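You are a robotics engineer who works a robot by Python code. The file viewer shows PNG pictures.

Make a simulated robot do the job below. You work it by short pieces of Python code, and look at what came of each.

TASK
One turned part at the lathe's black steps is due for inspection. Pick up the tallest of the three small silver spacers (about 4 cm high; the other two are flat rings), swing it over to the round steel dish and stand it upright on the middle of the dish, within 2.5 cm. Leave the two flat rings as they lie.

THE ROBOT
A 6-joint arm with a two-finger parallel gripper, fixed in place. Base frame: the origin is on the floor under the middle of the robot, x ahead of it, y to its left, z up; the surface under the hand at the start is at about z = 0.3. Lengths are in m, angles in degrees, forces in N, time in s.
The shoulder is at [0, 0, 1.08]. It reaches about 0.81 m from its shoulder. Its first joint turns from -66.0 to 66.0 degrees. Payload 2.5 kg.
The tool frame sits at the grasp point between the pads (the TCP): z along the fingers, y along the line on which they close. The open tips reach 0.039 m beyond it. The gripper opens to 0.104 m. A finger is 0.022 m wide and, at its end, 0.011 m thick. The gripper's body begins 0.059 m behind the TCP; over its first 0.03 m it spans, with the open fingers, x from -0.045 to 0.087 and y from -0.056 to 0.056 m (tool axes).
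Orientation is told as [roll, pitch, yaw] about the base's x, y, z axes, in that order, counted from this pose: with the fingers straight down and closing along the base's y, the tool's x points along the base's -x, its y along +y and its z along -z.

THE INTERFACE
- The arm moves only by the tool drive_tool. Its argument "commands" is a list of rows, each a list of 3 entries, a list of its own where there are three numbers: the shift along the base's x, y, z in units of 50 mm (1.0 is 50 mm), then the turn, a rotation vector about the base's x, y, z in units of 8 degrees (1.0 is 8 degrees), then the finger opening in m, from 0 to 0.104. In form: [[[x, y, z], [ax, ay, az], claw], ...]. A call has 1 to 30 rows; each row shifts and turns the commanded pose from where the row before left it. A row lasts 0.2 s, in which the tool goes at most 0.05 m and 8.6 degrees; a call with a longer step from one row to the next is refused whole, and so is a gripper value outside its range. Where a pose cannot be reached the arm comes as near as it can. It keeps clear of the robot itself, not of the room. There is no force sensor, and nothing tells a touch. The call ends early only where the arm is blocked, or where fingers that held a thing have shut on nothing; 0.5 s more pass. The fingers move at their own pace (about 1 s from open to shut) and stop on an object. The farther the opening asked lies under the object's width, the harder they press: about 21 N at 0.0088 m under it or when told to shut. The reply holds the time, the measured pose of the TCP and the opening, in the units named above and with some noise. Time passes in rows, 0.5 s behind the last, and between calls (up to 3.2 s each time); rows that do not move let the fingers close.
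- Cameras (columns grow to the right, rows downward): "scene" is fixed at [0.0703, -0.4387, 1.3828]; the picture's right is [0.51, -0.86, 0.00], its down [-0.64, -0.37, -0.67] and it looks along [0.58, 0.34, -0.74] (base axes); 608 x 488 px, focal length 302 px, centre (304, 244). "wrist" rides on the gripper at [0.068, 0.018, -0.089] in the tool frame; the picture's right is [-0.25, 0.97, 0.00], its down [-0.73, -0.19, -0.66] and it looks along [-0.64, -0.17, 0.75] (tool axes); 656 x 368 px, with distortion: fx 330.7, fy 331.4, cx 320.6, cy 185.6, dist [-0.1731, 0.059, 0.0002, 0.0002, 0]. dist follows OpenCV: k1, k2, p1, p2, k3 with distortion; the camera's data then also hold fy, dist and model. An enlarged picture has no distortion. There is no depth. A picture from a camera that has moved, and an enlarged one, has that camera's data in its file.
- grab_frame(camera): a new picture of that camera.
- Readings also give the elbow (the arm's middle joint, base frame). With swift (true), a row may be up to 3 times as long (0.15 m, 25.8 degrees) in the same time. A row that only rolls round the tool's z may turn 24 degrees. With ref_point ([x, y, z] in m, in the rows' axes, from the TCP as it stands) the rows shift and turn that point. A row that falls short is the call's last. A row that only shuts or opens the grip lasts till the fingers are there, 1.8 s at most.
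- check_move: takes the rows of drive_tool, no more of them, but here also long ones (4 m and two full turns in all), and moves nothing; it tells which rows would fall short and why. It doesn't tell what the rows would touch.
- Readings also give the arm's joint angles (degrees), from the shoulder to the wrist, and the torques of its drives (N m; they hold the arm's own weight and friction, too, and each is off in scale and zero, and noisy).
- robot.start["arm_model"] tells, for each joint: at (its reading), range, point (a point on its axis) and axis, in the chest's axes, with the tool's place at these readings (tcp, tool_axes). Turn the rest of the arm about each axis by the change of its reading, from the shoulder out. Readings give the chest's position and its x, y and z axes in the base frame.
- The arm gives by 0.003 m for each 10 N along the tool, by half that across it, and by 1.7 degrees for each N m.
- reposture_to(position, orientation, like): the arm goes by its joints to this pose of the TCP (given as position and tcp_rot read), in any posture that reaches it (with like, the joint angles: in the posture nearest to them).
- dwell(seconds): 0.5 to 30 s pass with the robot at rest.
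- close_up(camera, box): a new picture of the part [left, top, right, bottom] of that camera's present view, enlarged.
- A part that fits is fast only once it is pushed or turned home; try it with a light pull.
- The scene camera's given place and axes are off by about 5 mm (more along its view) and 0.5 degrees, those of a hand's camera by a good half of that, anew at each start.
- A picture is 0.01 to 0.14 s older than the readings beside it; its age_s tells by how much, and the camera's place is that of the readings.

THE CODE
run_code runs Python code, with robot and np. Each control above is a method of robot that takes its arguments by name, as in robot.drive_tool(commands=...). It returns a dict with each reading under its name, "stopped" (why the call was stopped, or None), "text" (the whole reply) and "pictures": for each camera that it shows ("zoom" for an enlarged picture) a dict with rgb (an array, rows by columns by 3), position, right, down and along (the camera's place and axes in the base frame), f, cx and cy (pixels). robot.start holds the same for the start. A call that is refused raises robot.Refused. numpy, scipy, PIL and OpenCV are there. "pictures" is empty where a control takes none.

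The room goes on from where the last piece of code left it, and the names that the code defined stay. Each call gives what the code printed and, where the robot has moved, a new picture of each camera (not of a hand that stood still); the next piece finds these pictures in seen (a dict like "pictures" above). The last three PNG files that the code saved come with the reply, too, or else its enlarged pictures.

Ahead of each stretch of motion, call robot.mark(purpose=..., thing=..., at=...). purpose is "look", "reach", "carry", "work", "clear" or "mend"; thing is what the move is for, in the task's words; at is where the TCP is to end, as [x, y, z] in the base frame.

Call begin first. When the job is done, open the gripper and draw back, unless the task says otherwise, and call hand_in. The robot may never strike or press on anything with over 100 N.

Request:
begin()

```text
The code runs in /workdir/runs/start0.
t: 0.0
position: [0.3389, -0.2657, 0.8682]
tcp_rot: [0.0, 0.0, 0.0]
gripper_width: 0.104
joint angles: [38.2, 46.6, 0.0, 99.9, -9.9, 38.8, -48.3]
joint torques: [-0.71, -10.08, 0.94, -3.95, -0.01, 0.13, 0.0]
elbow: [0.2071, -0.1585, 1.2864]
chest position: [0.0007, -0.0001, 1.0797]
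chest axes: [[1.0, 0.0, 0.0], [0.0, 1.0, 0.0], [0.0, 0.0, 1.0]]
at 0 s; pictures: scene, wrist
```

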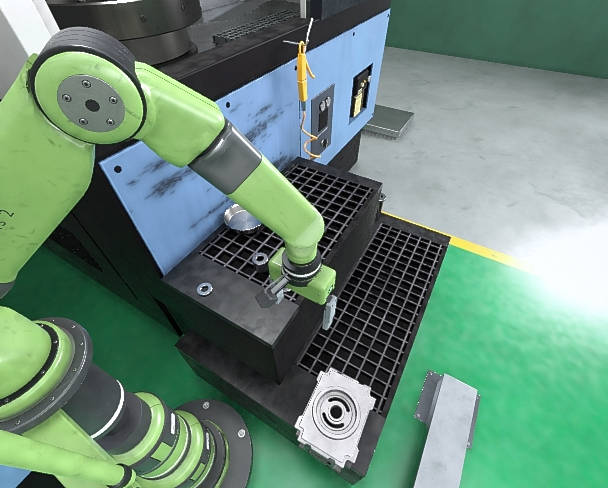

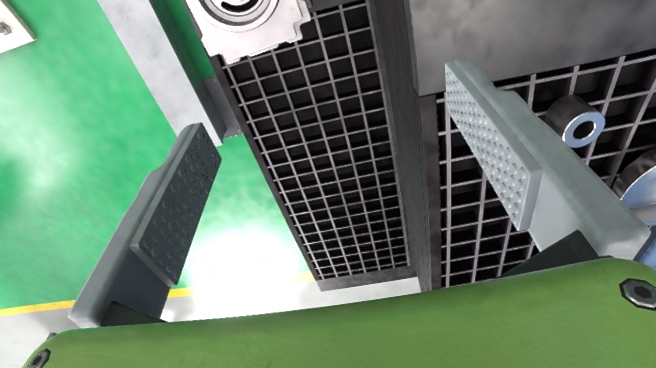

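```python
import json
s=robot.start
print({k:v for k,v in s.items() if k not in('pictures',)})
for k,p in s['pictures'].items():
    print(k,{a:b for a,b in p.items() if a!='rgb'})
z1=robot.close_up(camera='scene',box=[180,190,320,310])
z2=robot.close_up(camera='wrist',box=[500,60,656,240])
z3=robot.close_up(camera='scene',box=[140,130,420,400])
for z in (z1,z2,z3):
    print({a:b for a,b in z['pictures']['zoom'].items() if a!='rgb'}, z['pictures']['zoom']['rgb'].shape)
```

```text
{'stopped': None, 'text': 't: 0.0\nposition: [0.3389, -0.2657, 0.8682]\ntcp_rot: [0.0, 0.0, 0.0]\ngripper_width: 0.104\njoint angles: [38.2, 46.6, 0.0, 99.9, -9.9, 38.8, -48.3]\njoint torques: [-0.71, -10.08, 0.94, -3.95, -0.01, 0.13, 0.0]\nelbow: [0.2071, -0.1585, 1.2864]\nchest position: [0.0007, -0.0001, 1.0797]\nchest axes: [[1.0, 0.0, 0.0], [0.0, 1.0, 0.0], [0.0, 0.0, 1.0]]', 't': 0.0, 'position': [0.3389, -0.2657, 0.8682], 'tcp_rot': [0.0, 0.0, 0.0], 'gripper_width': 0.104, 'joint angles': [38.2, 46.6, 0.0, 99.9, -9.9, 38.8, -48.3], 'joint torques': [-0.71, -10.08, 0.94, -3.95, -0.01, 0.13, 0.0], 'elbow': [0.2071, -0.1585, 1.2864], 'chest position': [0.0007, -0.0001, 1.0797], 'chest axes': [[1.0, 0.0, 0.0], [0.0, 1.0, 0.0], [0.0, 0.0, 1.0]], 'arm_model': {'at': [38.22, 46.61, 0.0, 99.95, -9.94, 38.81, -48.25], 'range': [[-64.0, 64.0], [-84.0, 118.0], [0.0, 0.0], [2.0, 147.0], [-164.0, 164.0], [-164.0, 164.0], [-172.0, 172.0]], 'point': [[0.0, 0.0, -0.115], [0.0, 0.0, 0.0], [0.0565, -0.0445, 0.068], [0.2032, -0.16, 0.2068], [0.2585, -0.2036, 0.1498], [0.338, -0.2662, -0.0034], [0.338, -0.2661, -0.0674]], 'axis': [[0.0, 0.0, -1.0], [0.6187, 0.7857, 0.0], [0.0, 0.0, 0.0], [0.6187, 0.7857, 0.0], [0.433, -0.3409, -0.8344], [0.6463, 0.5767, -0.4997], [0.0004, 0.0003, -1.0]], 'slides': [False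, False, False, False, False, False, False], 'tcp': [0.3381, -0.2661, -0.2119], 'tool_axes': [[-1.0, 0.0, -0.0004], [0.0, 1.0, 0.0003], [0.0004, 0.0003, -1.0]]}}
scene {'position': array([ 0.0703, -0.4387,  1.3828]), 'right': array([ 0.5069, -0.862 ,  0.    ]), 'down': array([-0.6364, -0.3743, -0.6745]), 'along': array([ 0.5814,  0.3419, -0.7383]), 'f': 302.0, 'cx': 304.0, 'cy': 244.0, 'age_s': 0.045}
wrist {'position': array([ 0.2693, -0.2486,  0.9588]), 'right': array([0.2533, 0.9674, 0.0016]), 'down': array([ 0.7289, -0.192 ,  0.6573]), 'along': array([ 0.6361, -0.1654, -0.7537]), 'f': 330.7, 'cx': 320.6, 'cy': 185.6, 'fy': 331.4, 'dist': array([-0.1731,  0.059 ,  0.0002,  0.0002,  0.    ]), 'model': 'radial', 'age_s': 0.036}
{'position': array([ 0.0703, -0.4387,  1.3828]), 'right': array([ 0.5069, -0.862 ,  0.    ]), 'down': array([-0.6364, -0.3743, -0.6745]), 'along': array([ 0.5814,  0.3419, -0.7383]), 'f': 1228.1, 'cx': 523.6, 'cy': 219.6, 'age_s': 0.045} (488, 608, 3)
{'position': array([ 0.2693, -0.2486,  0.9588]), 'right': array([0.2533, 0.9674, 0.0016]), 'down': array([ 0.7289, -0.192 ,  0.6573]), 'along': array([ 0.6361, -0.1654, -0.7537]), 'f': 600.0, 'cx': -42.9, 'cy': 260.4, 'age_s': 0.036} (373, 656, 3)
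{'position': array([ 0.0703, -0.4387,  1.3828]), 'right': array([ 0.5069, -0.862 ,  0.    ]), 'down': array([-0.6364, -0.3743, -0.6745]), 'along': array([ 0.5814,  0.3419, -0.7383]), 'f': 545.8, 'cx': 347.4, 'cy': 206.0, 'age_s': 0.045} (488, 608, 3)
at 0 s; pictures: 002_zoom.png, 003_zoom.png, 004_zoom.png
```

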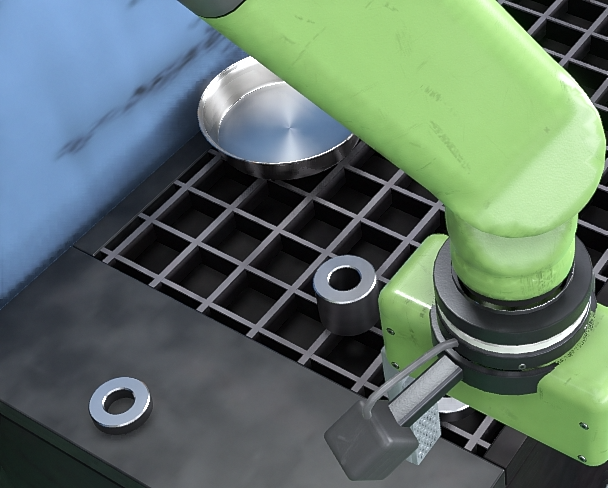

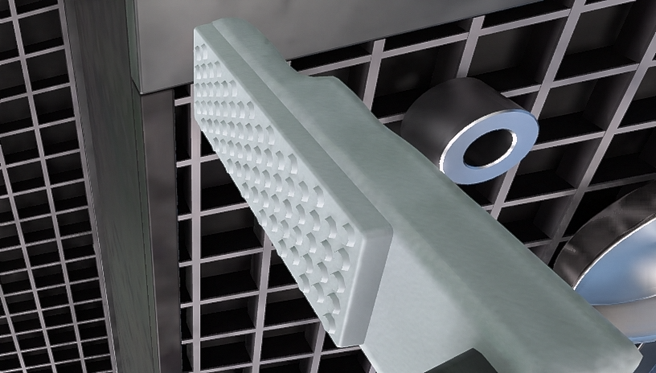

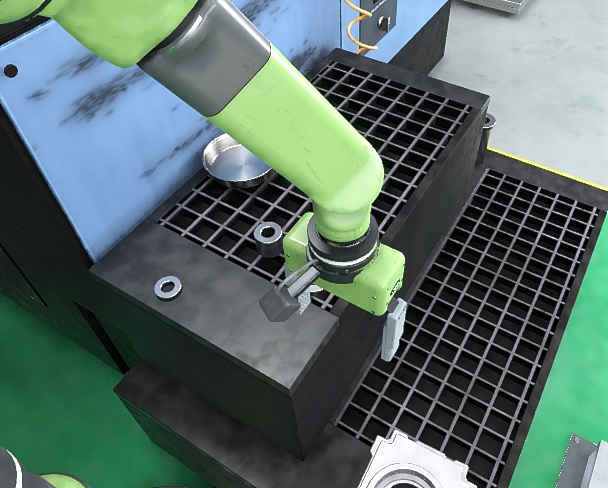

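```python
import cv2
from PIL import Image
def ray(p,u,v):
    if 'dist' in p and p.get('dist') is not None:
        K=np.array([[p['f'],0,p['cx']],[0,p.get('fy',p['f']),p['cy']],[0,0,1]])
        x,y=cv2.undistortPointsIter(np.array([[[u,v]]],float),K,np.array(p['dist']),None,None,(3,100,1e-9))[0,0]
    else:
        x=(u-p['cx'])/p['f'];y=(v-p['cy'])/p.get('fy',p['f'])
    d=np.array(p['right'])*x+np.array(p['down'])*y+np.array(p['along'])
    return np.array(p['position']),d/np.linalg.norm(d)
def tri(*rs):
    A=np.zeros((3,3));b=np.zeros(3)
    for o,d in rs:
        M=np.eye(3)-np.outer(d,d);A+=M;b+=M@o
    x=np.linalg.solve(A,b)
    return x,[np.linalg.norm(np.cross(x-o,d)) for o,d in rs]
def onz(p,u,v,z):
    o,d=ray(p,u,v);return o+d*(z-o[2])/d[2]
def proj(p,X):
    X=np.atleast_2d(X)-np.array(p['position'])
    x=X@np.array(p['right'])/(X@np.array(p['along']));y=X@np.array(p['down'])/(X@np.array(p['along']))
    if 'dist' in p and p.get('dist') is not None:
        k1,k2,p1,p2,k3=p['dist'];r=x*x+y*y;f=1+k1*r+k2*r*r+k3*r**3
        x,y=x*f+2*p1*x*y+p2*(r+2*x*x),y*f+p1*(r+2*y*y)+2*p2*x*y
    return np.c_[x*p['f']+p['cx'],y*p.get('fy',p['f'])+p['cy']]
Z1=z1['pictures']['zoom'];Z2=z2['pictures']['zoom'];Z3=z3['pictures']['zoom']
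print(tri(ray(Z1,345,278),ray(Z2,490,147)))
print('corner',tri(ray(Z1,505,468),ray(Z2,139,93)))
za=robot.close_up(camera='scene',box=[215,192,295,280])['pictures']['zoom']
zb=robot.close_up(camera='wrist',box=[535,85,615,165])['pictures']['zoom']
zc=robot.close_up(camera='scene',box=[245,245,325,315])['pictures']['zoom']
for z in (za,zb,zc): print({a:b for a,b in z.items() if a!='rgb'},z['rgb'].shape)
```

```text
(array([ 0.4875961 , -0.03721486,  0.70087322]), [np.float64(0.006369287418092946), np.float64(0.006369287418093085)])
corner (array([ 0.50890965, -0.16330539,  0.51946854]), [np.float64(0.0005471716067639851), np.float64(0.0005471716067639155)])
{'position': array([ 0.0703, -0.4387,  1.3828]), 'right': array([ 0.5069, -0.862 ,  0.    ]), 'down': array([-0.6364, -0.3743, -0.6745]), 'along': array([ 0.5814,  0.3419, -0.7383]), 'f': 1674.7, 'cx': 575.7, 'cy': 288.4, 'age_s': 0.045} (488, 608, 3)
{'position': array([ 0.2693, -0.2486,  0.9588]), 'right': array([0.2533, 0.9674, 0.0016]), 'down': array([ 0.7289, -0.192 ,  0.6573]), 'along': array([ 0.6361, -0.1654, -0.7537]), 'f': 1340.1, 'cx': -817.5, 'cy': 462.8, 'age_s': 0.036} (373, 656, 3)
{'position': array([ 0.0703, -0.4387,  1.3828]), 'right': array([ 0.5069, -0.862 ,  0.    ]), 'down': array([-0.6364, -0.3743, -0.6745]), 'along': array([ 0.5814,  0.3419, -0.7383]), 'f': 2105.3, 'cx': 436.5, 'cy': -7.0, 'age_s': 0.045} (488, 608, 3)
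at 0 s; pictures: 005_zoom.png, 006_zoom.png, 007_zoom.png
```

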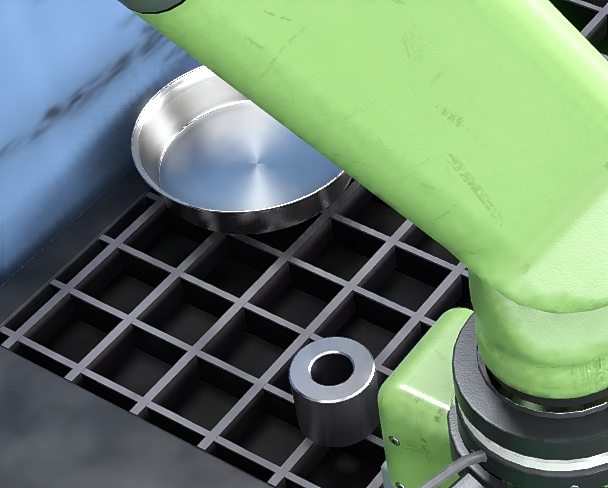

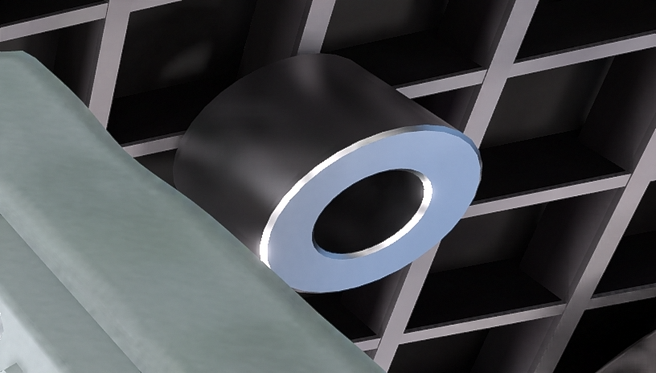

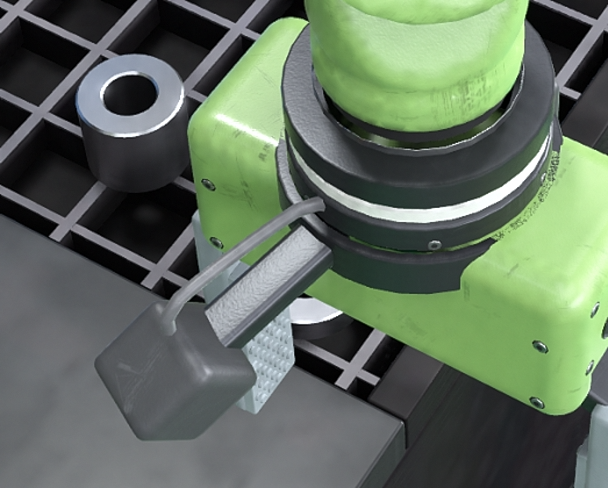

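```python
b=onz(Z3,303,460,0.3);print(b)
print(tri(ray(Z3,292,390),(b,np.array([0,0,1.]))))
for z in (0.55,0.58,0.6,0.62,0.65,0.68,0.7):
    t=onz(za,332,368,z);w=onz(zb,371,211,z)
    d=np.linalg.norm(onz(za,289,373,z)-onz(za,376,366,z))
    print(z,t.round(4),w.round(4),round(d,4), 'bottom',tri(ray(za,337,447),(onz(za,332,404,z),np.array([0,0,1.])))[0].round(4),'dish',onz(za,257,162,z-0.037).round(4))
W=s['pictures']['wrist'];S=s['pictures']['scene']
zd=robot.close_up(camera='scene',box=[280,340,400,470])['pictures']['zoom']
ze=robot.close_up(camera='wrist',box=[180,0,440,140])['pictures']['zoom']
zf=robot.close_up(camera='wrist',box=[280,170,540,310])['pictures']['zoom']
```

```text
[ 0.32139938 -0.19394812  0.3       ]
(array([ 0.32223887, -0.19482137,  0.60885996]), [np.float64(0.001211324708624126), np.float64(0.0012113247086240522)])
0.55 [0.5864 0.0473 0.55  ] [0.6072 0.0915 0.55  ] 0.0559 bottom [0.5618 0.0303 0.5054] dish [0.7447 0.2372 0.513 ]
0.58 [0.5678 0.0298 0.58  ] [0.5824 0.0666 0.58  ] 0.0538 bottom [0.5441 0.0134 0.537 ] dish [0.7214 0.2139 0.543 ]
0.6 [0.5554 0.0181 0.6   ] [0.5658 0.0499 0.6   ] 0.0525 bottom [0.5323 0.0022 0.5581] dish [0.7059 0.1984 0.563 ]
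0.62 [0.543  0.0064 0.62  ] [0.5493 0.0333 0.62  ] 0.0512 bottom [ 0.5205 -0.0091  0.5791] dish [0.6904 0.1828 0.583 ]
0.65 [ 0.5244 -0.0111  0.65  ] [0.5245 0.0083 0.65  ] 0.0491 bottom [ 0.5028 -0.026   0.6108] dish [0.6672 0.1595 0.613 ]
0.68 [ 0.5058 -0.0286  0.68  ] [ 0.4997 -0.0166  0.68  ] 0.0471 bottom [ 0.4851 -0.0429  0.6424] dish [0.6439 0.1362 0.643 ]
0.7 [ 0.4934 -0.0402  0.7   ] [ 0.4832 -0.0333  0.7   ] 0.0458 bottom [ 0.4733 -0.0542  0.6634] dish [0.6284 0.1207 0.663 ]
at 0 s; pictures: 008_zoom.png, 009_zoom.png, 010_zoom.png
```

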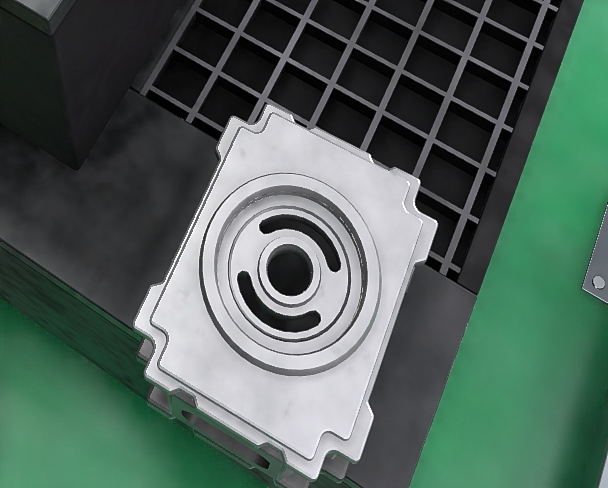

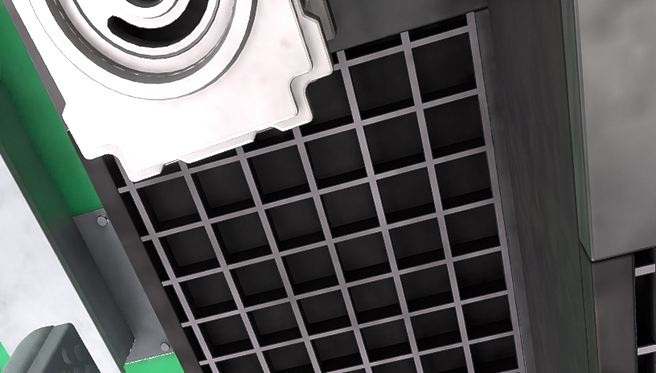

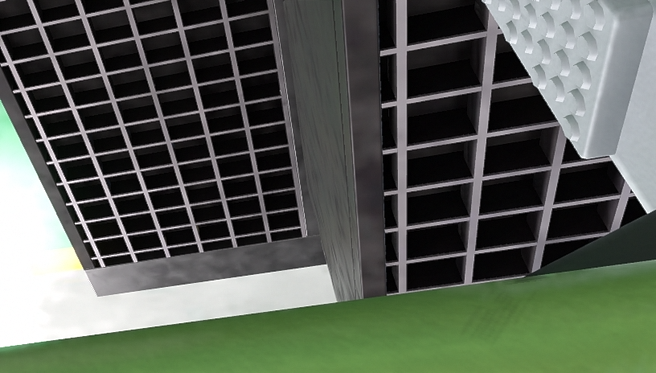

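```python
def ortho(p,z,x0,x1,y0,y1,res=0.001):
    xs=np.arange(x1,x0,-res);ys=np.arange(y1,y0,-res)
    X,Y=np.meshgrid(xs,ys,indexing='ij')
    uv=proj(p,np.c_[X.ravel(),Y.ravel(),np.full(X.size,z)]).reshape(X.shape+(2,)).astype(np.float32)
    return cv2.remap(np.ascontiguousarray(p['rgb']),uv[...,0],uv[...,1],cv2.INTER_CUBIC)
zw=robot.close_up(camera='wrist',box=[400,20,656,300])['pictures']['zoom']
a=ortho(Z3,0.61,0.25,1.15,-0.3,0.35);b=ortho(zw,0.61,0.25,1.15,-0.3,0.35)
Image.fromarray(np.hstack([a,b])).save('o.png')
from scipy.spatial.transform import Rotation as Rot
am=s['arm_model'];chest=np.array([0,0,1.08])
def fk(q,pts=False):
    R=np.eye(3);t=np.zeros(3);P=[]
    for i in range(7):
        ax=np.array(am['axis'][i]);p=np.array(am['point'][i])
        P.append(R@p+t+chest)
        if np.linalg.norm(ax)<.5: continue
        Ri=Rot.from_rotvec(ax/np.linalg.norm(ax)*np.radians(q[i]-am['at'][i])).as_matrix()
        t=t+R@(p-Ri@p);R=R@Ri
    pos=R@np.array(am['tcp'])+t+chest;Rt=R@np.array(am['tool_axes']).T
    return (pos,Rt,P) if pts else (pos,Rt)
for e in (2,10,15,20,25,30,40,50,60):
    q=list(am['at']);q[3]=e
    print(e,np.linalg.norm(fk(q,True)[2][5]-chest))
```

```text
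2 0.6008460631029319
10 0.6024927179844792
15 0.6020459174270348
20 0.600464413345924
25 0.5977513060573597
30 0.5939119164530323
40 0.5828866332114823
50 0.5674752192486139
60 0.5477991730732164
at 0 s; pictures: o.png
```

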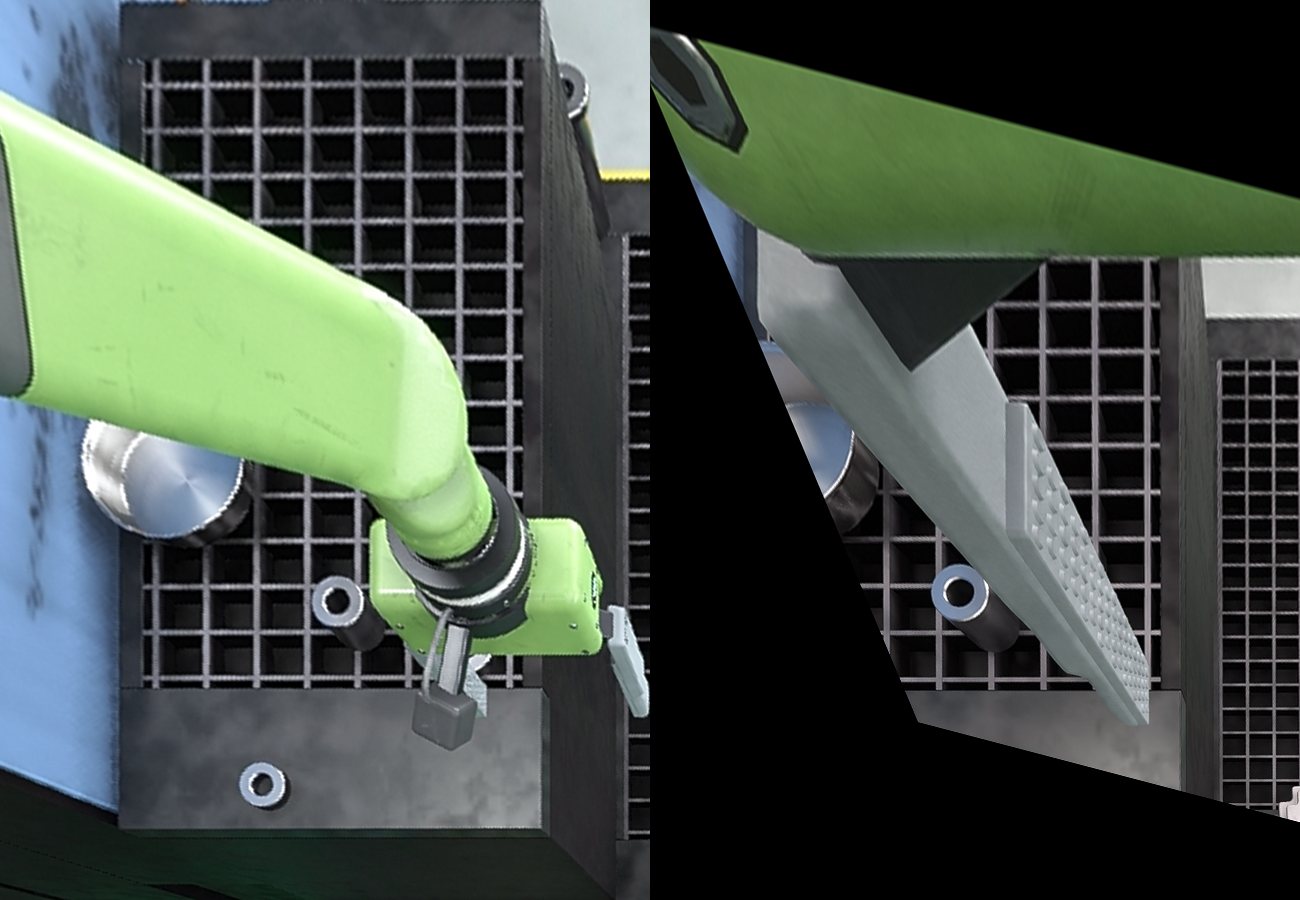

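```python
R0=np.diag([-1.,1,-1])
def ori(az,th,roll=0):
    return Rot.from_euler('z',az,degrees=True)*Rot.from_euler('y',-th,degrees=True)*Rot.from_euler('z',roll,degrees=True)
def azof(p): return np.degrees(np.arctan2(p[1],p[0]))
cmd=dict(p=np.array(s['position']),R=Rot.identity())
def rows_of(poses,frm=None):
    frm=frm or cmd
    p,R=frm['p'],frm['R'];rows=[]
    for (pp,RR,g) in poses:
        rows.append([((pp-p)/0.05).tolist(),(np.degrees((RR*R.inv()).as_rotvec())/8).tolist(),float(g)])
        p,R=pp,RR
    return rows
def go(poses):
    r=robot.drive_tool(commands=rows_of(poses))
    cmd['p'],cmd['R']=poses[-1][0].copy(),poses[-1][1]
    print(r['text']);print('stopped',r['stopped'],'cmd',cmd['p'].round(4),cmd['R'].as_euler('xyz',degrees=True).round(2))
    return r
from scipy.optimize import least_squares
def ik(p,R,q0):
    Rt=R.as_matrix()@R0
    def f(q):
        pos,Rr=fk(q)
        return np.r_[(pos-p)*1000,np.degrees(Rot.from_matrix(Rr@Rt.T).as_rotvec())*3,(q-q0)*0.002]
    r=least_squares(f,np.array(q0,float));return r.x,np.abs(r.fun[:6]).max()
ease=lambda t:t*t*(3-2*t)
p0=cmd['p'].copy();p1=np.array([0.425,-0.008,0.738]);N=12
poses1=[]
for i in range(1,N+1):
    t=ease(i/N);p=p0+(p1-p0)*t
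    poses1.append((p,ori(azof(p),50*t,-azof(p0)*(1-t)),0.086))
q=np.array(am['at'])
for p,R,g in poses1:
    q,e=ik(p,R,q);print(p.round(3),q.round(1),round(e,3))
rest=[]
for p in ([0.502,-0.01,0.668],[0.502,-0.01,0.73],[0.64,0.149,0.73],[0.64,0.149,0.67],[0.655,0.16,0.655]):
    p=np.array(p);q,e=ik(p,ori(azof(p),50),q);print(p,q.round(1),round(e,3));rest.append((p,ori(azof(p),50),0.086))
print(robot.check_move(commands=rows_of(poses1+rest))['text'])
```

```text
[ 0.341 -0.261  0.866] [ 37.4  46.4   0.  101.3  -9.3  36.3 -46.7] 0.0
[ 0.345 -0.247  0.859] [ 35.5  46.    0.  105.1  -7.4  29.2 -42.7] 0.0
[ 0.352 -0.225  0.848] [ 32.6  45.8   0.  110.3  -4.7  18.5 -36.8] 0.0
[ 0.361 -0.199  0.834] [ 28.8  46.6  -0.  116.   -1.3   5.2 -29.5] 0.0
[ 0.371 -0.169  0.819] [ 24.4  48.7   0.  121.1   2.5  -9.9 -21.3] 0.0
[ 0.382 -0.137  0.803] [ 19.7  52.2   0.  125.1   6.5 -25.8 -12.5] 0.0
[ 0.393 -0.105  0.787] [ 15.   57.    0.  127.4  10.7 -41.3  -3.6] 0.0
[ 0.403 -0.075  0.772] [ 10.5  62.4   0.  127.9  14.6 -55.2   4.8] 0.0
[ 0.412 -0.048  0.758] [  6.7  67.5   0.  127.   18.1 -66.4  12.2] 0.0
[ 0.419 -0.027  0.748] [  3.7  71.7   0.  125.4  20.9 -74.7  18.1] 0.0
[ 0.423 -0.013  0.741] [  1.8  74.4   0.  123.9  22.7 -79.7  21.9] 0.0
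[ 0.425 -0.008  0.738] [  1.1  75.4   0.  123.3  23.3 -81.4  23.3] 0.0
[ 0.502 -0.01   0.668] [  1.1  86.4   0.   97.   16.9 -62.5  16.9] 0.0
[ 0.502 -0.01   0.73 ] [  1.1  75.7   0.  106.7  16.5 -61.3  16.5] 0.0
[0.64  0.149 0.73 ] [-13.1  85.5   0.   62.5   5.2 -20.8   5.3] 0.0
[0.64  0.149 0.67 ] [-13.1  96.9   0.   49.2   4.7 -18.7   4.7] 0.0
[0.655 0.16  0.655] [-13.7 104.7   0.   32.9   2.2  -8.8   2.2] 0.0
every row is in reach
at 0 s; pictures: scene, wrist
```

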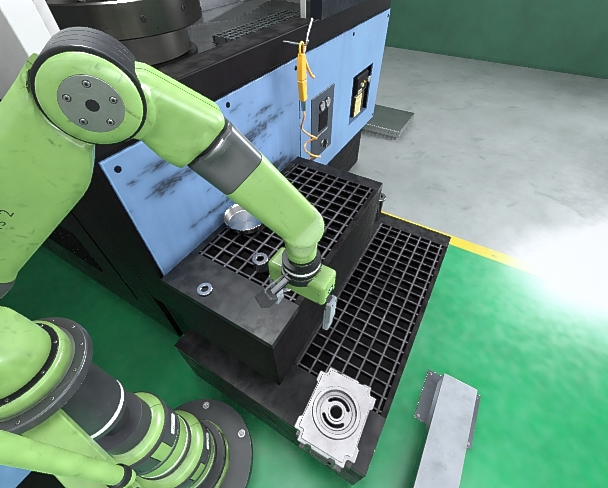

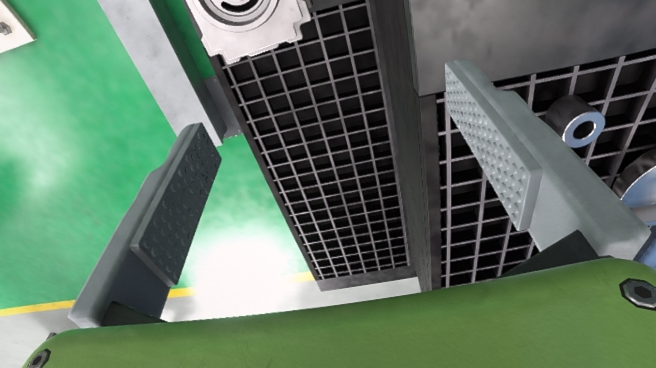

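```python
TH=48
poses1=[]
for i in range(1,N+1):
    t=ease(i/N);p=p0+(p1-p0)*t
    poses1.append((p,ori(azof(p),TH*t,-azof(p0)*(1-t)),0.086))
robot.mark(purpose='reach',thing='tallest silver spacer',at=[0.502,-0.01,0.668])
r=go(poses1)
```

```text
t: 2.9
position: [0.4252, -0.0064, 0.74]
tcp_rot: [-0.1, -48.1, -1.2]
gripper_width: 0.0859
joint angles: [0.6, 74.1, 0.0, 123.4, 22.3, -77.3, 22.0]
joint torques: [0.35, -9.21, 0.77, 0.6, -0.03, -0.4, -0.14]
elbow: [0.3258, -0.0027, 1.1448]
joints allow a turn about the tool's z of: [150.0, -190.0]
chest position: [0.0007, -0.0001, 1.0797]
chest axes: [[1.0, 0.0, 0.0], [0.0, 1.0, 0.0], [0.0, 0.0, 1.0]]
stopped None cmd [ 0.425 -0.008  0.738] [  0.   -48.    -1.08]
at 3 s; pictures: scene, wrist
```

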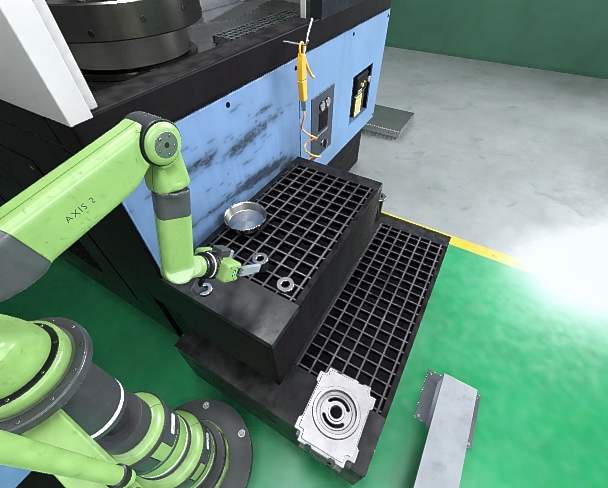

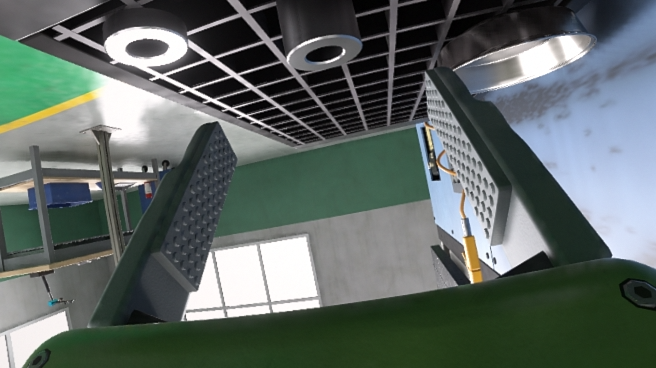

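```python
W1=seen['wrist'];S1=seen['scene']
wa=robot.close_up(camera='wrist',box=[240,0,410,95])['pictures']['zoom']
wb=robot.close_up(camera='wrist',box=[420,0,620,110])['pictures']['zoom']
sa=robot.close_up(camera='scene',box=[205,190,310,300])['pictures']['zoom']
for z in (W1,wa,wb,sa): print({a:b for a,b in z.items() if a!='rgb'},z['rgb'].shape)
```

```text
{'position': array([0.3147, 0.0132, 0.75  ]), 'right': array([0.1886, 0.9639, 0.188 ]), 'down': array([-0.005 , -0.1905,  0.9816]), 'along': array([ 0.982 , -0.1862, -0.0311]), 'f': 330.7, 'cx': 320.6, 'cy': 185.6, 'fy': 331.4, 'dist': array([-0.1731,  0.059 ,  0.0002,  0.0002,  0.    ]), 'model': 'radial', 'age_s': 0.031} (368, 656, 3)
{'position': array([0.3147, 0.0132, 0.75  ]), 'right': array([0.1886, 0.9639, 0.188 ]), 'down': array([-0.005 , -0.1905,  0.9816]), 'along': array([ 0.982 , -0.1862, -0.0311]), 'f': 1157.3, 'cx': 311.2, 'cy': 693.4, 'age_s': 0.031} (373, 656, 3)
{'position': array([0.3147, 0.0132, 0.75  ]), 'right': array([0.1886, 0.9639, 0.188 ]), 'down': array([-0.005 , -0.1905,  0.9816]), 'along': array([ 0.982 , -0.1862, -0.0311]), 'f': 900.5, 'cx': -277.5, 'cy': 580.6, 'age_s': 0.031} (373, 656, 3)
{'position': array([ 0.0704, -0.4387,  1.3828]), 'right': array([ 0.5069, -0.862 ,  0.    ]), 'down': array([-0.6364, -0.3743, -0.6745]), 'along': array([ 0.5814,  0.3419, -0.7383]), 'f': 1339.8, 'cx': 510.3, 'cy': 239.6, 'age_s': 0.04} (488, 608, 3)
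at 3 s; pictures: 016_zoom.png, 017_zoom.png, 018_zoom.png
```

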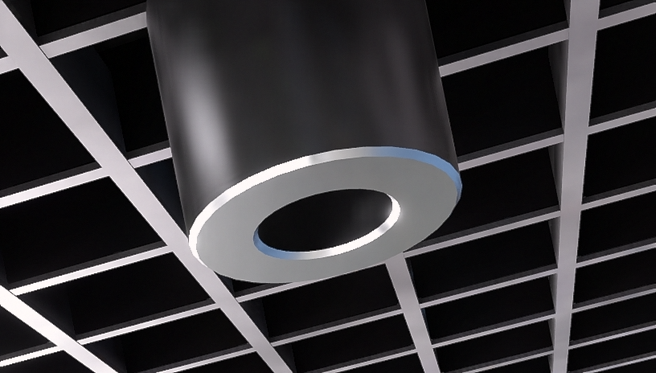

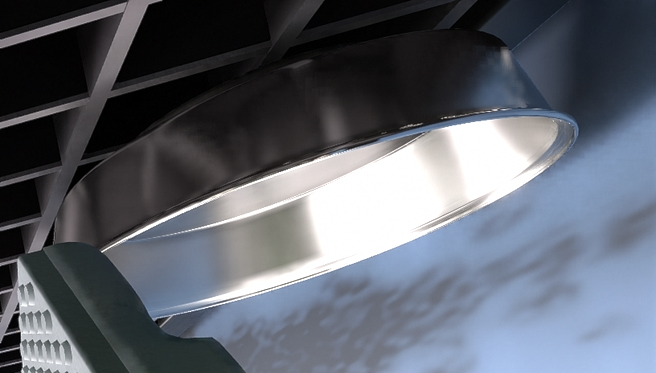

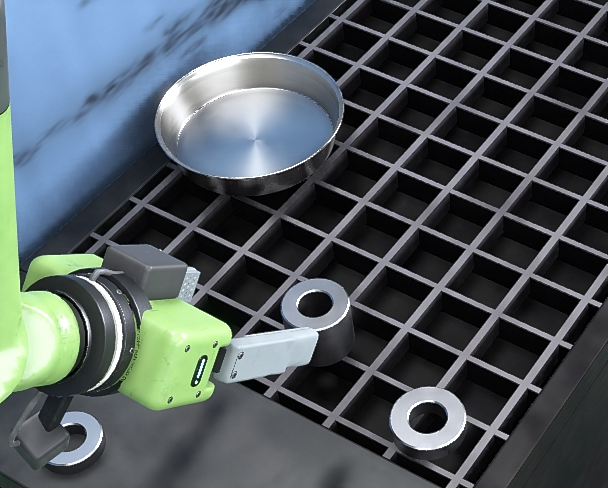

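```python
print('top w0,w1',tri(ray(zb,371,212),ray(wa,326,222)))
print('top s,w1',tri(ray(za,332,368),ray(wa,326,222)))
print('top all',tri(ray(za,332,368),ray(wa,326,222),ray(zb,371,212)))
print('ring2',tri(ray(sa,428,416),ray(W1,146,48)))
wfull=robot.close_up(camera='wrist',box=[60,0,480,170])['pictures']['zoom']
sb=robot.close_up(camera='scene',box=[180,150,390,320])['pictures']['zoom']
zz=0.62
ims=[ortho(p,zz,0.42,0.92,-0.22,0.25) for p in (sb,zw,W1)]
Image.fromarray(np.hstack(ims)).save('o.png')
```

```text
top w0,w1 (array([ 0.51116287, -0.00547677,  0.66546196]), [np.float64(0.0008764639337405913), np.float64(0.0008764639337407294)])
top s,w1 (array([ 0.52362267, -0.01022733,  0.65607931]), [np.float64(0.004109538249046188), np.float64(0.004109538249046038)])
top all (array([ 0.51658895, -0.00850895,  0.66141545]), [np.float64(0.00846306133190499), np.float64(0.0021248978890064), np.float64(0.006718777041774927)])
ring2 (array([ 0.4967297 , -0.122956  ,  0.62866236]), [np.float64(0.0009882772683781796), np.float64(0.0009882772683782082)])
at 3 s; pictures: o.png
```

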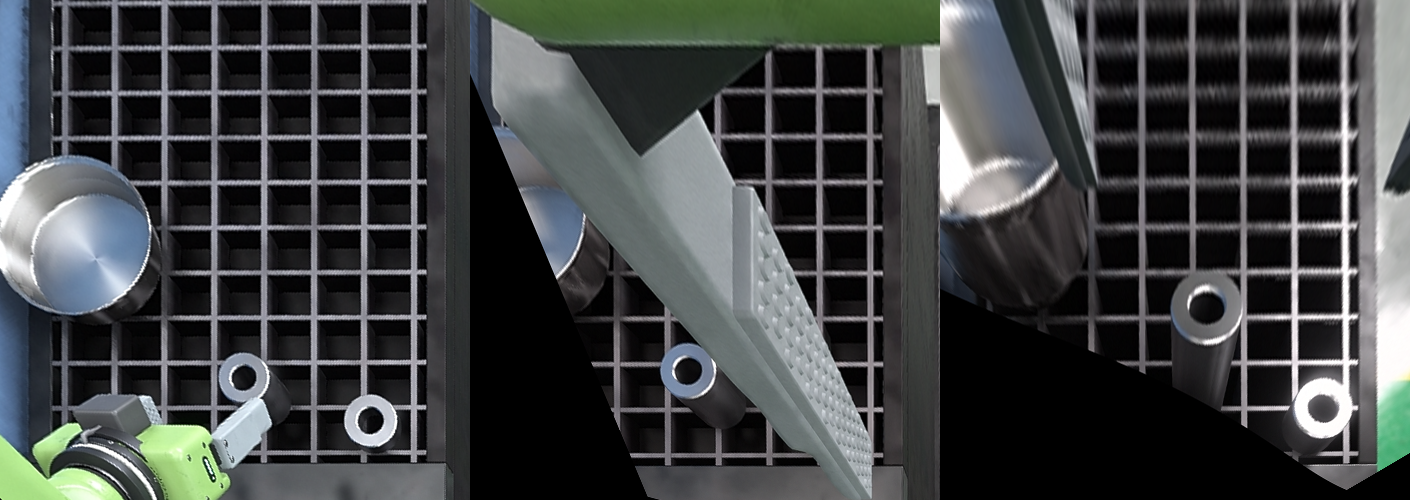

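```python
from scipy.ndimage import uniform_filter1d
def cross(p,x,y,z=0.62,h=0.013,res=0.00025):
    im=ortho(p,z,x-h,x+h,y-h,y+h,res).astype(float).mean(2)
    xs=np.arange(x+h,x-h,-res);ys=np.arange(y+h,y-h,-res)
    def pk(pr):
        w=int(0.0045/res);sm=uniform_filter1d(pr,w);i=np.argmax(sm)
        th=(sm[i]+np.median(pr))/2
        a=i
        while a>0 and pr[a]>th:a-=1
        b=i
        while b<len(pr)-1 and pr[b]>th:b+=1
        return (a+b)/2,(b-a)*res,sm[i]-np.median(pr)
    i,wi,ci=pk(np.median(im,1));j,wj,cj=pk(np.median(im,0))
    ok=0.003<wi<0.009 and 0.003<wj<0.009 and ci>30 and cj>30 and np.median(im)<70
    return np.array([xs[0]-i*res,ys[0]-j*res,z]),ok
obs=[]
views={'s':(sb,[66,115,165,215,265,315,365,414]),'w0':(zw,[44,95,146,197,248,299,350,401]),'w1':(wfull,[49,100,151,202,252,303,354,405])}
for k,(p,cols) in views.items():
    n=0
    for j,c in enumerate(cols):
        for i in range(1,11 if k!='w1' else 6):
            x=0.92-(454-45.2*i)/1000;y=0.25-c/1000
            X,ok=cross(p,x,y)
            if ok and abs(X[0]-x)<0.003 and abs(X[1]-y)<0.003:
                obs.append((k,('g',i,j),ray(p,*proj(p,X)[0])[1]));n+=1
    print(k,n)
obs+= [('s',('top',),ray(za,332,368)[1]),('w0',('top',),ray(zb,371,212)[1]),('w1',('top',),ray(wa,326,223)[1])]
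cams={'s':S,'w0':W,'w1':W1}
def corr(p,d):
    M=np.c_[p['right'],p['down'],p['along']]
    M2=M@Rot.from_rotvec(d[3:]).as_matrix()
    q=dict(p);q['position']=np.array(p['position'])+M@d[:3];q['right'],q['down'],q['along']=M2.T
    return q
def delta(v,k):
    ks=[c for c in cams if c!='s']
    return v[9:15] if k=='s' else v[15:21]+v[21+6*ks.index(k):27+6*ks.index(k)]
def pt(v,id):
    if id[0]=='top':return v[6:9]
    a,b=id[1]*v[3],-id[2]*v[4];c,sn=np.cos(v[5]),np.sin(v[5])
    return np.array([v[0]+c*a-sn*b,v[1]+sn*a+c*b,v[2]])
def resid(v):
    out=[];cc={k:corr(cams[k],delta(v,k)) for k in cams}
    for k,id,d in obs:
        p=cams[k];M=np.c_[p['right'],p['down'],p['along']];dc=np.linalg.solve(M,d)
        q=cc[k];M2=np.c_[q['right'],q['down'],q['along']];X=np.linalg.solve(M2,pt(v,id)-q['position'])
        out+=list((X[:2]/X[2]-dc[:2]/dc[2])/0.001)
    out+=list(v[9:15]/np.array([.005,.005,.008,.008,.008,.008]))
    out+=list(v[15:21]/np.array([.003,.003,.004,.005,.005,.005]))
    out+=list(v[21:]/np.tile([.001,.001,.001,.002,.002,.002],len(cams)-1))
    return np.array(out)
v0=np.r_[0.466,0.19,0.62,0.045,0.05,0,0.515,-0.008,0.66,np.zeros(24)]
sol=least_squares(resid,v0);v=sol.x
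sd=np.sqrt(np.diag(np.linalg.inv(sol.jac.T@sol.jac)))
np.set_printoptions(suppress=True,precision=4,linewidth=150)
print(v[:9],sd[:9]);print(v[9:].reshape(-1,6));print(np.sqrt(np.mean(sol.fun**2)),np.abs(sol.fun).max())
sac=corr(sa,delta(v,'s'));wbc=corr(wb,delta(v,'w1'));wac=corr(wa,delta(v,'w1'))
print('dish floor centre',onz(sac,256,139,v[2]+0.003))
print('dia',np.linalg.norm(onz(wac,189,243,v[8]-.001)-onz(wac,462,186,v[8]-.001)))
```

```text
s 65
w0 22
w1 17
[ 0.4658  0.196   0.623   0.0451  0.0501 -0.001   0.5146 -0.0083  0.665 ] [0.0019 0.0033 0.0023 0.0003 0.0003 0.0029 0.0018 0.0029 0.0021]
[[-0.0056 -0.0004 -0.0008  0.0035 -0.0031  0.0034]
 [-0.0014  0.001   0.0018 -0.0014 -0.0022  0.0017]
 [-0.0002  0.0001  0.0001 -0.0002 -0.001  -0.0004]
 [ 0.     -0.     -0.     -0.      0.0007  0.0007]]
0.3129110193016686 2.584995125099243
dish floor centre [0.6583 0.161  0.626 ]
dia 0.04805408868327449
at 3 s; pictures: none, as the robot has not moved
```

```python
rim_s=[(155,120),(170,86),(205,62),(255,52),(305,60),(335,82),(344,108),(332,143),(295,168),(240,180),(195,173),(165,151)]
rim_w=[(578,128),(560,159),(500,198),(400,246),(300,280),(200,310),(150,221),(250,180),(350,144),(450,117),(520,108),(560,112)]
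def rr(w):
    return [np.linalg.norm(onz(sac,*u,w[2])[:2]-w[:2])-w[3] for u in rim_s]+[0.4*(np.linalg.norm(onz(wbc,*u,w[2])[:2]-w[:2])-w[3]) for u in rim_w]
so=least_squares(rr,[0.658,0.16,0.655,0.075]);print(so.x,so.fun)
dish=so.x.copy()
Sc=corr(S1,delta(v,'s'))
print('wall foot',onz(sac,10,267,v[2]),onz(sac,300,12,v[2]),onz(Sc,163,276,v[2]))
print('ring1',onz(corr(Z1,delta(v,'s')),120,401,v[2]+0.012),'ring2',onz(sac,428,416,v[2]+0.015))
robot.close_up(camera='scene',box=[185,235,275,305])
robot.close_up(camera='scene',box=[60,60,340,300])
```

```text
[0.649  0.1531 0.6657 0.0761] [-0.0017  0.0005  0.0015 -0.0002 -0.0009 -0.0012 -0.0009  0.0015  0.0004 -0.0001 -0.0005 -0.002   0.0001  0.0004  0.0005  0.0016 -0.0002  0.0011
  0.0008  0.0003  0.0011  0.0015  0.001   0.0004]
wall foot [0.4537 0.2373 0.623 ] [0.8163 0.2333 0.623 ] [0.33   0.2357 0.623 ]
ring1 [0.3558 0.0815 0.635 ] ring2 [ 0.4897 -0.1175  0.638 ]
at 3 s; pictures: 021_zoom.png, 022_zoom.png
```

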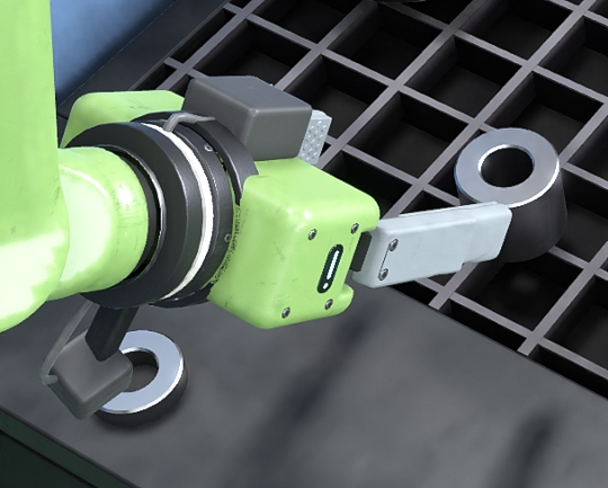

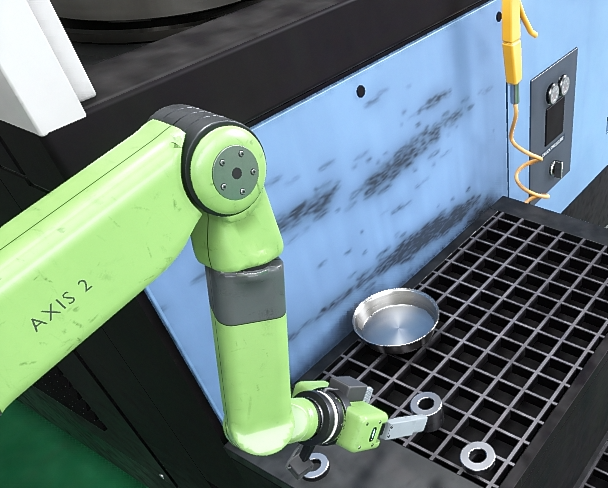

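```python
sd_=robot.close_up(camera='scene',box=[218,196,272,240])['pictures']['zoom']
wd=robot.close_up(camera='wrist',box=[430,20,540,100])['pictures']['zoom']
sdc=corr(sd_,delta(v,'s'));wdc=corr(wd,delta(v,'w1'));zwc=corr(Z2,delta(v,'w0'))
def circ(c,z,r,n=72):
    a=np.linspace(0,2*np.pi,n,endpoint=False);return np.c_[c[0]+r*np.cos(a),c[1]+r*np.sin(a),np.full(n,z)]
def draw(p,sets,name,k=2):
    im=cv2.resize(np.ascontiguousarray(p['rgb']),None,fx=k,fy=k,interpolation=cv2.INTER_CUBIC)
    im=(255*(im/255.)**0.75).astype(np.uint8)
    for X,col in sets:
        for u in proj(p,X): cv2.circle(im,(int(round((u[0]+.5)*k-.5)),int(round((u[1]+.5)*k-.5))),1,col,-1)
    Image.fromarray(im).save(name)
sets=[(circ(dish,dish[2],dish[3]),(255,0,0)),(circ(dish,0.623,0.067),(0,255,0)),(circ(dish,0.636,0.065),(255,0,255))]
draw(sdc,sets,'a.png');draw(wbc,sets,'b.png');draw(zwc,sets,'c.png')
```

```text
at 3 s; pictures: a.png, b.png, c.png
```

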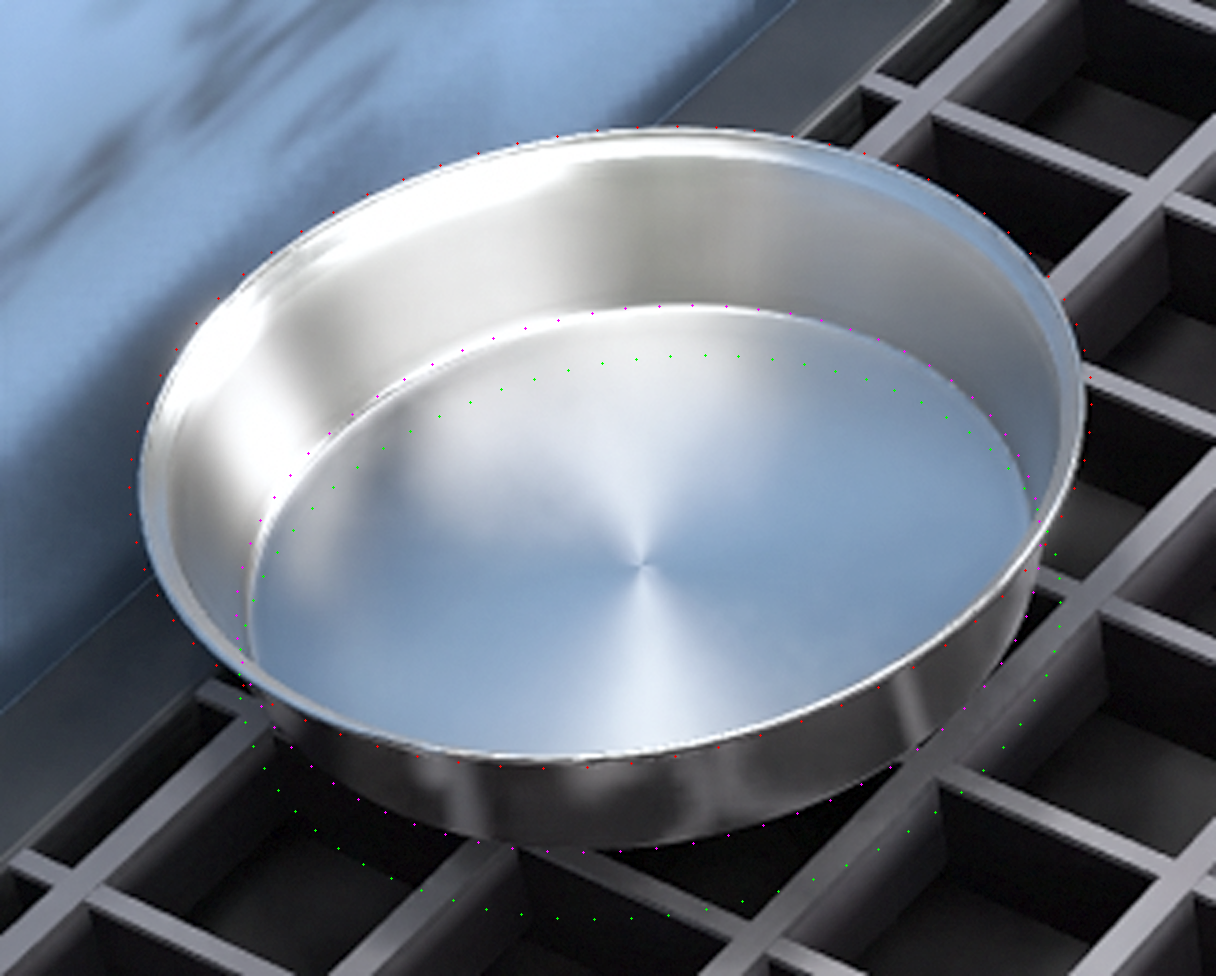

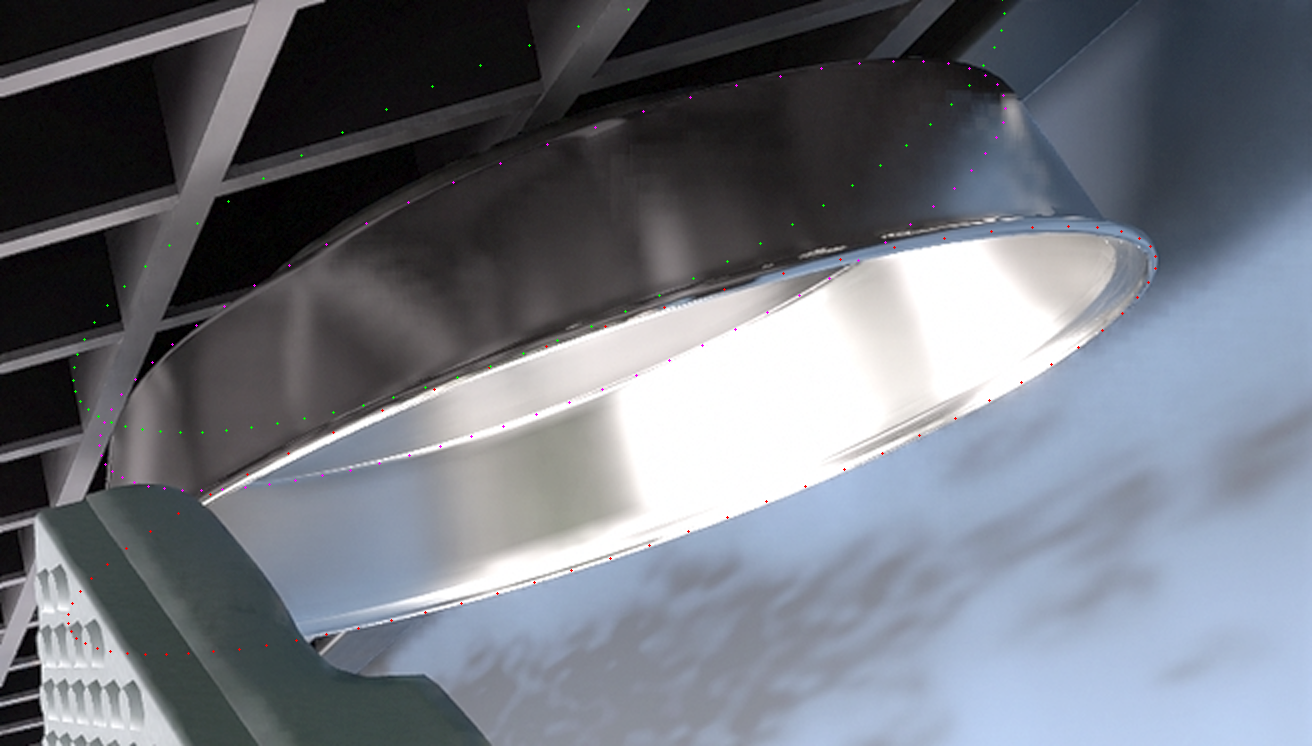

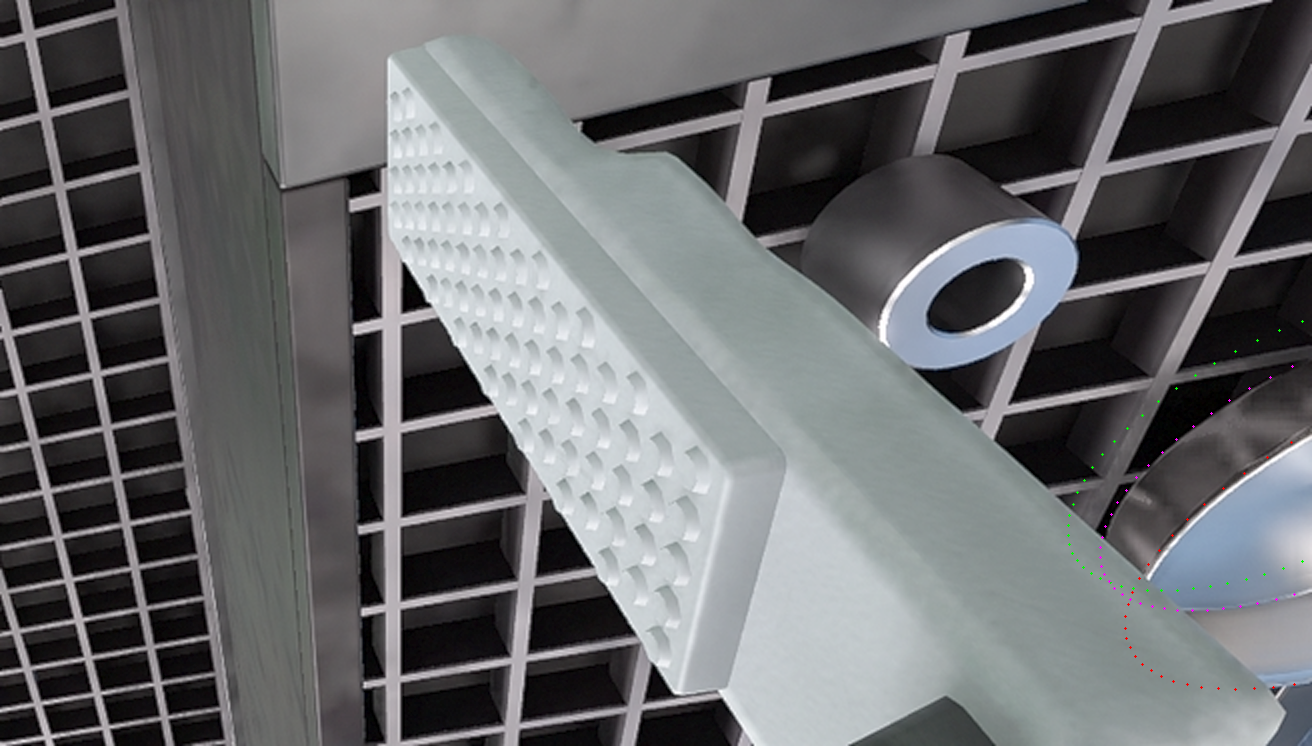

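```python
h=lambda L:[((a+.5)/2-.5,(b+.5)/2-.5) for a,b in L]
rs=h([(138,480),(160,385),(245,275),(370,195),(520,143),(680,126),(800,137),(930,182),(1040,268),(1086,400),(1060,505),(990,600),(880,681),(720,742),(540,764),(400,749),(260,697),(170,600)])
fs=h([(248,620),(280,505),(380,405),(500,341),(690,306),(820,322),(950,383),(1030,510)])
fw=h([(300,477),(440,446),(570,408),(700,344),(800,295),(850,266)])
def rr(w):
    c=w[:2]
    o=[np.linalg.norm(onz(sdc,*u,w[2])[:2]-c)-w[3] for u in rs]+[0.4*(np.linalg.norm(onz(wbc,*u,w[2])[:2]-c)-w[3]) for u in rim_w]
    o+=[np.linalg.norm(onz(sdc,*u,w[4])[:2]-c)-w[5] for u in fs]+[0.4*(np.linalg.norm(onz(wbc,*u,w[4])[:2]-c)-w[5]) for u in fw]
    o+=list(2*(onz(sdc,*h([(640,566)])[0],w[6])[:2]-c))
    return o
so=least_squares(rr,[0.65,0.153,0.665,0.075,0.636,0.064,0.635]);print(so.x,np.abs(so.fun).max());dish=so.x
sp=np.array([v[6],v[7]]);zs=v[2]
az=azof(sp);u=np.array([np.cos(np.radians(az)),np.sin(np.radians(az))])
pg=np.r_[sp-0.016*u,zs+0.042];print(pg)
pa=cmd['p'].copy()
poses2=[(pa+(pg-pa)*ease(i/7),ori(az,TH),0.086) for i in range(1,8)]
print(robot.check_move(commands=rows_of(poses2))['text'])
# camera housing silhouette in tool frame, at tool y = 0.018 and neighbours
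zc2=corr(robot.close_up(camera='scene',box=[185,235,275,305])['pictures']['zoom'],delta(v,'s'))
zcc=corr(zc,delta(v,'s'))
cp=np.array([0.068,0.018,-0.089]);cr=np.array([-0.25,0.97,0]);cd=np.array([-0.73,-0.19,-0.66]);ca=np.array([-0.64,-0.17,0.75])
box=np.array([cp+a*0.021*cr+b*0.021*cd-c*0.023*ca for a in(-1,1) for b in(-1,1) for c in (0,1)])
edges=np.array([box[i]+(box[j]-box[i])*t for i in range(8) for j in range(i) if bin(i^j).count('1')==1 for t in np.linspace(0,1,15)])
Rt=cmd['R'].as_matrix()@R0
print('cam box rel TCP',(box@Rt.T).min(0),(box@Rt.T).max(0))
draw(zc2,[(edges@Rt.T+np.array(r['position']),(255,0,0))],'a.png');draw(zcc,[(edges@R0.T+np.array(s['position']),(255,0,0))],'b.png')
```

```text
[0.6494 0.1533 0.6657 0.0758 0.6366 0.0632 0.636 ] 0.0017167211730194755
[ 0.4986 -0.008   0.665 ]
every row is in reach
cam box rel TCP [-0.1379 -0.0042 -0.0155] [-0.1073  0.0487  0.0342]
at 3 s; pictures: scene, wrist, a.png, b.png
```

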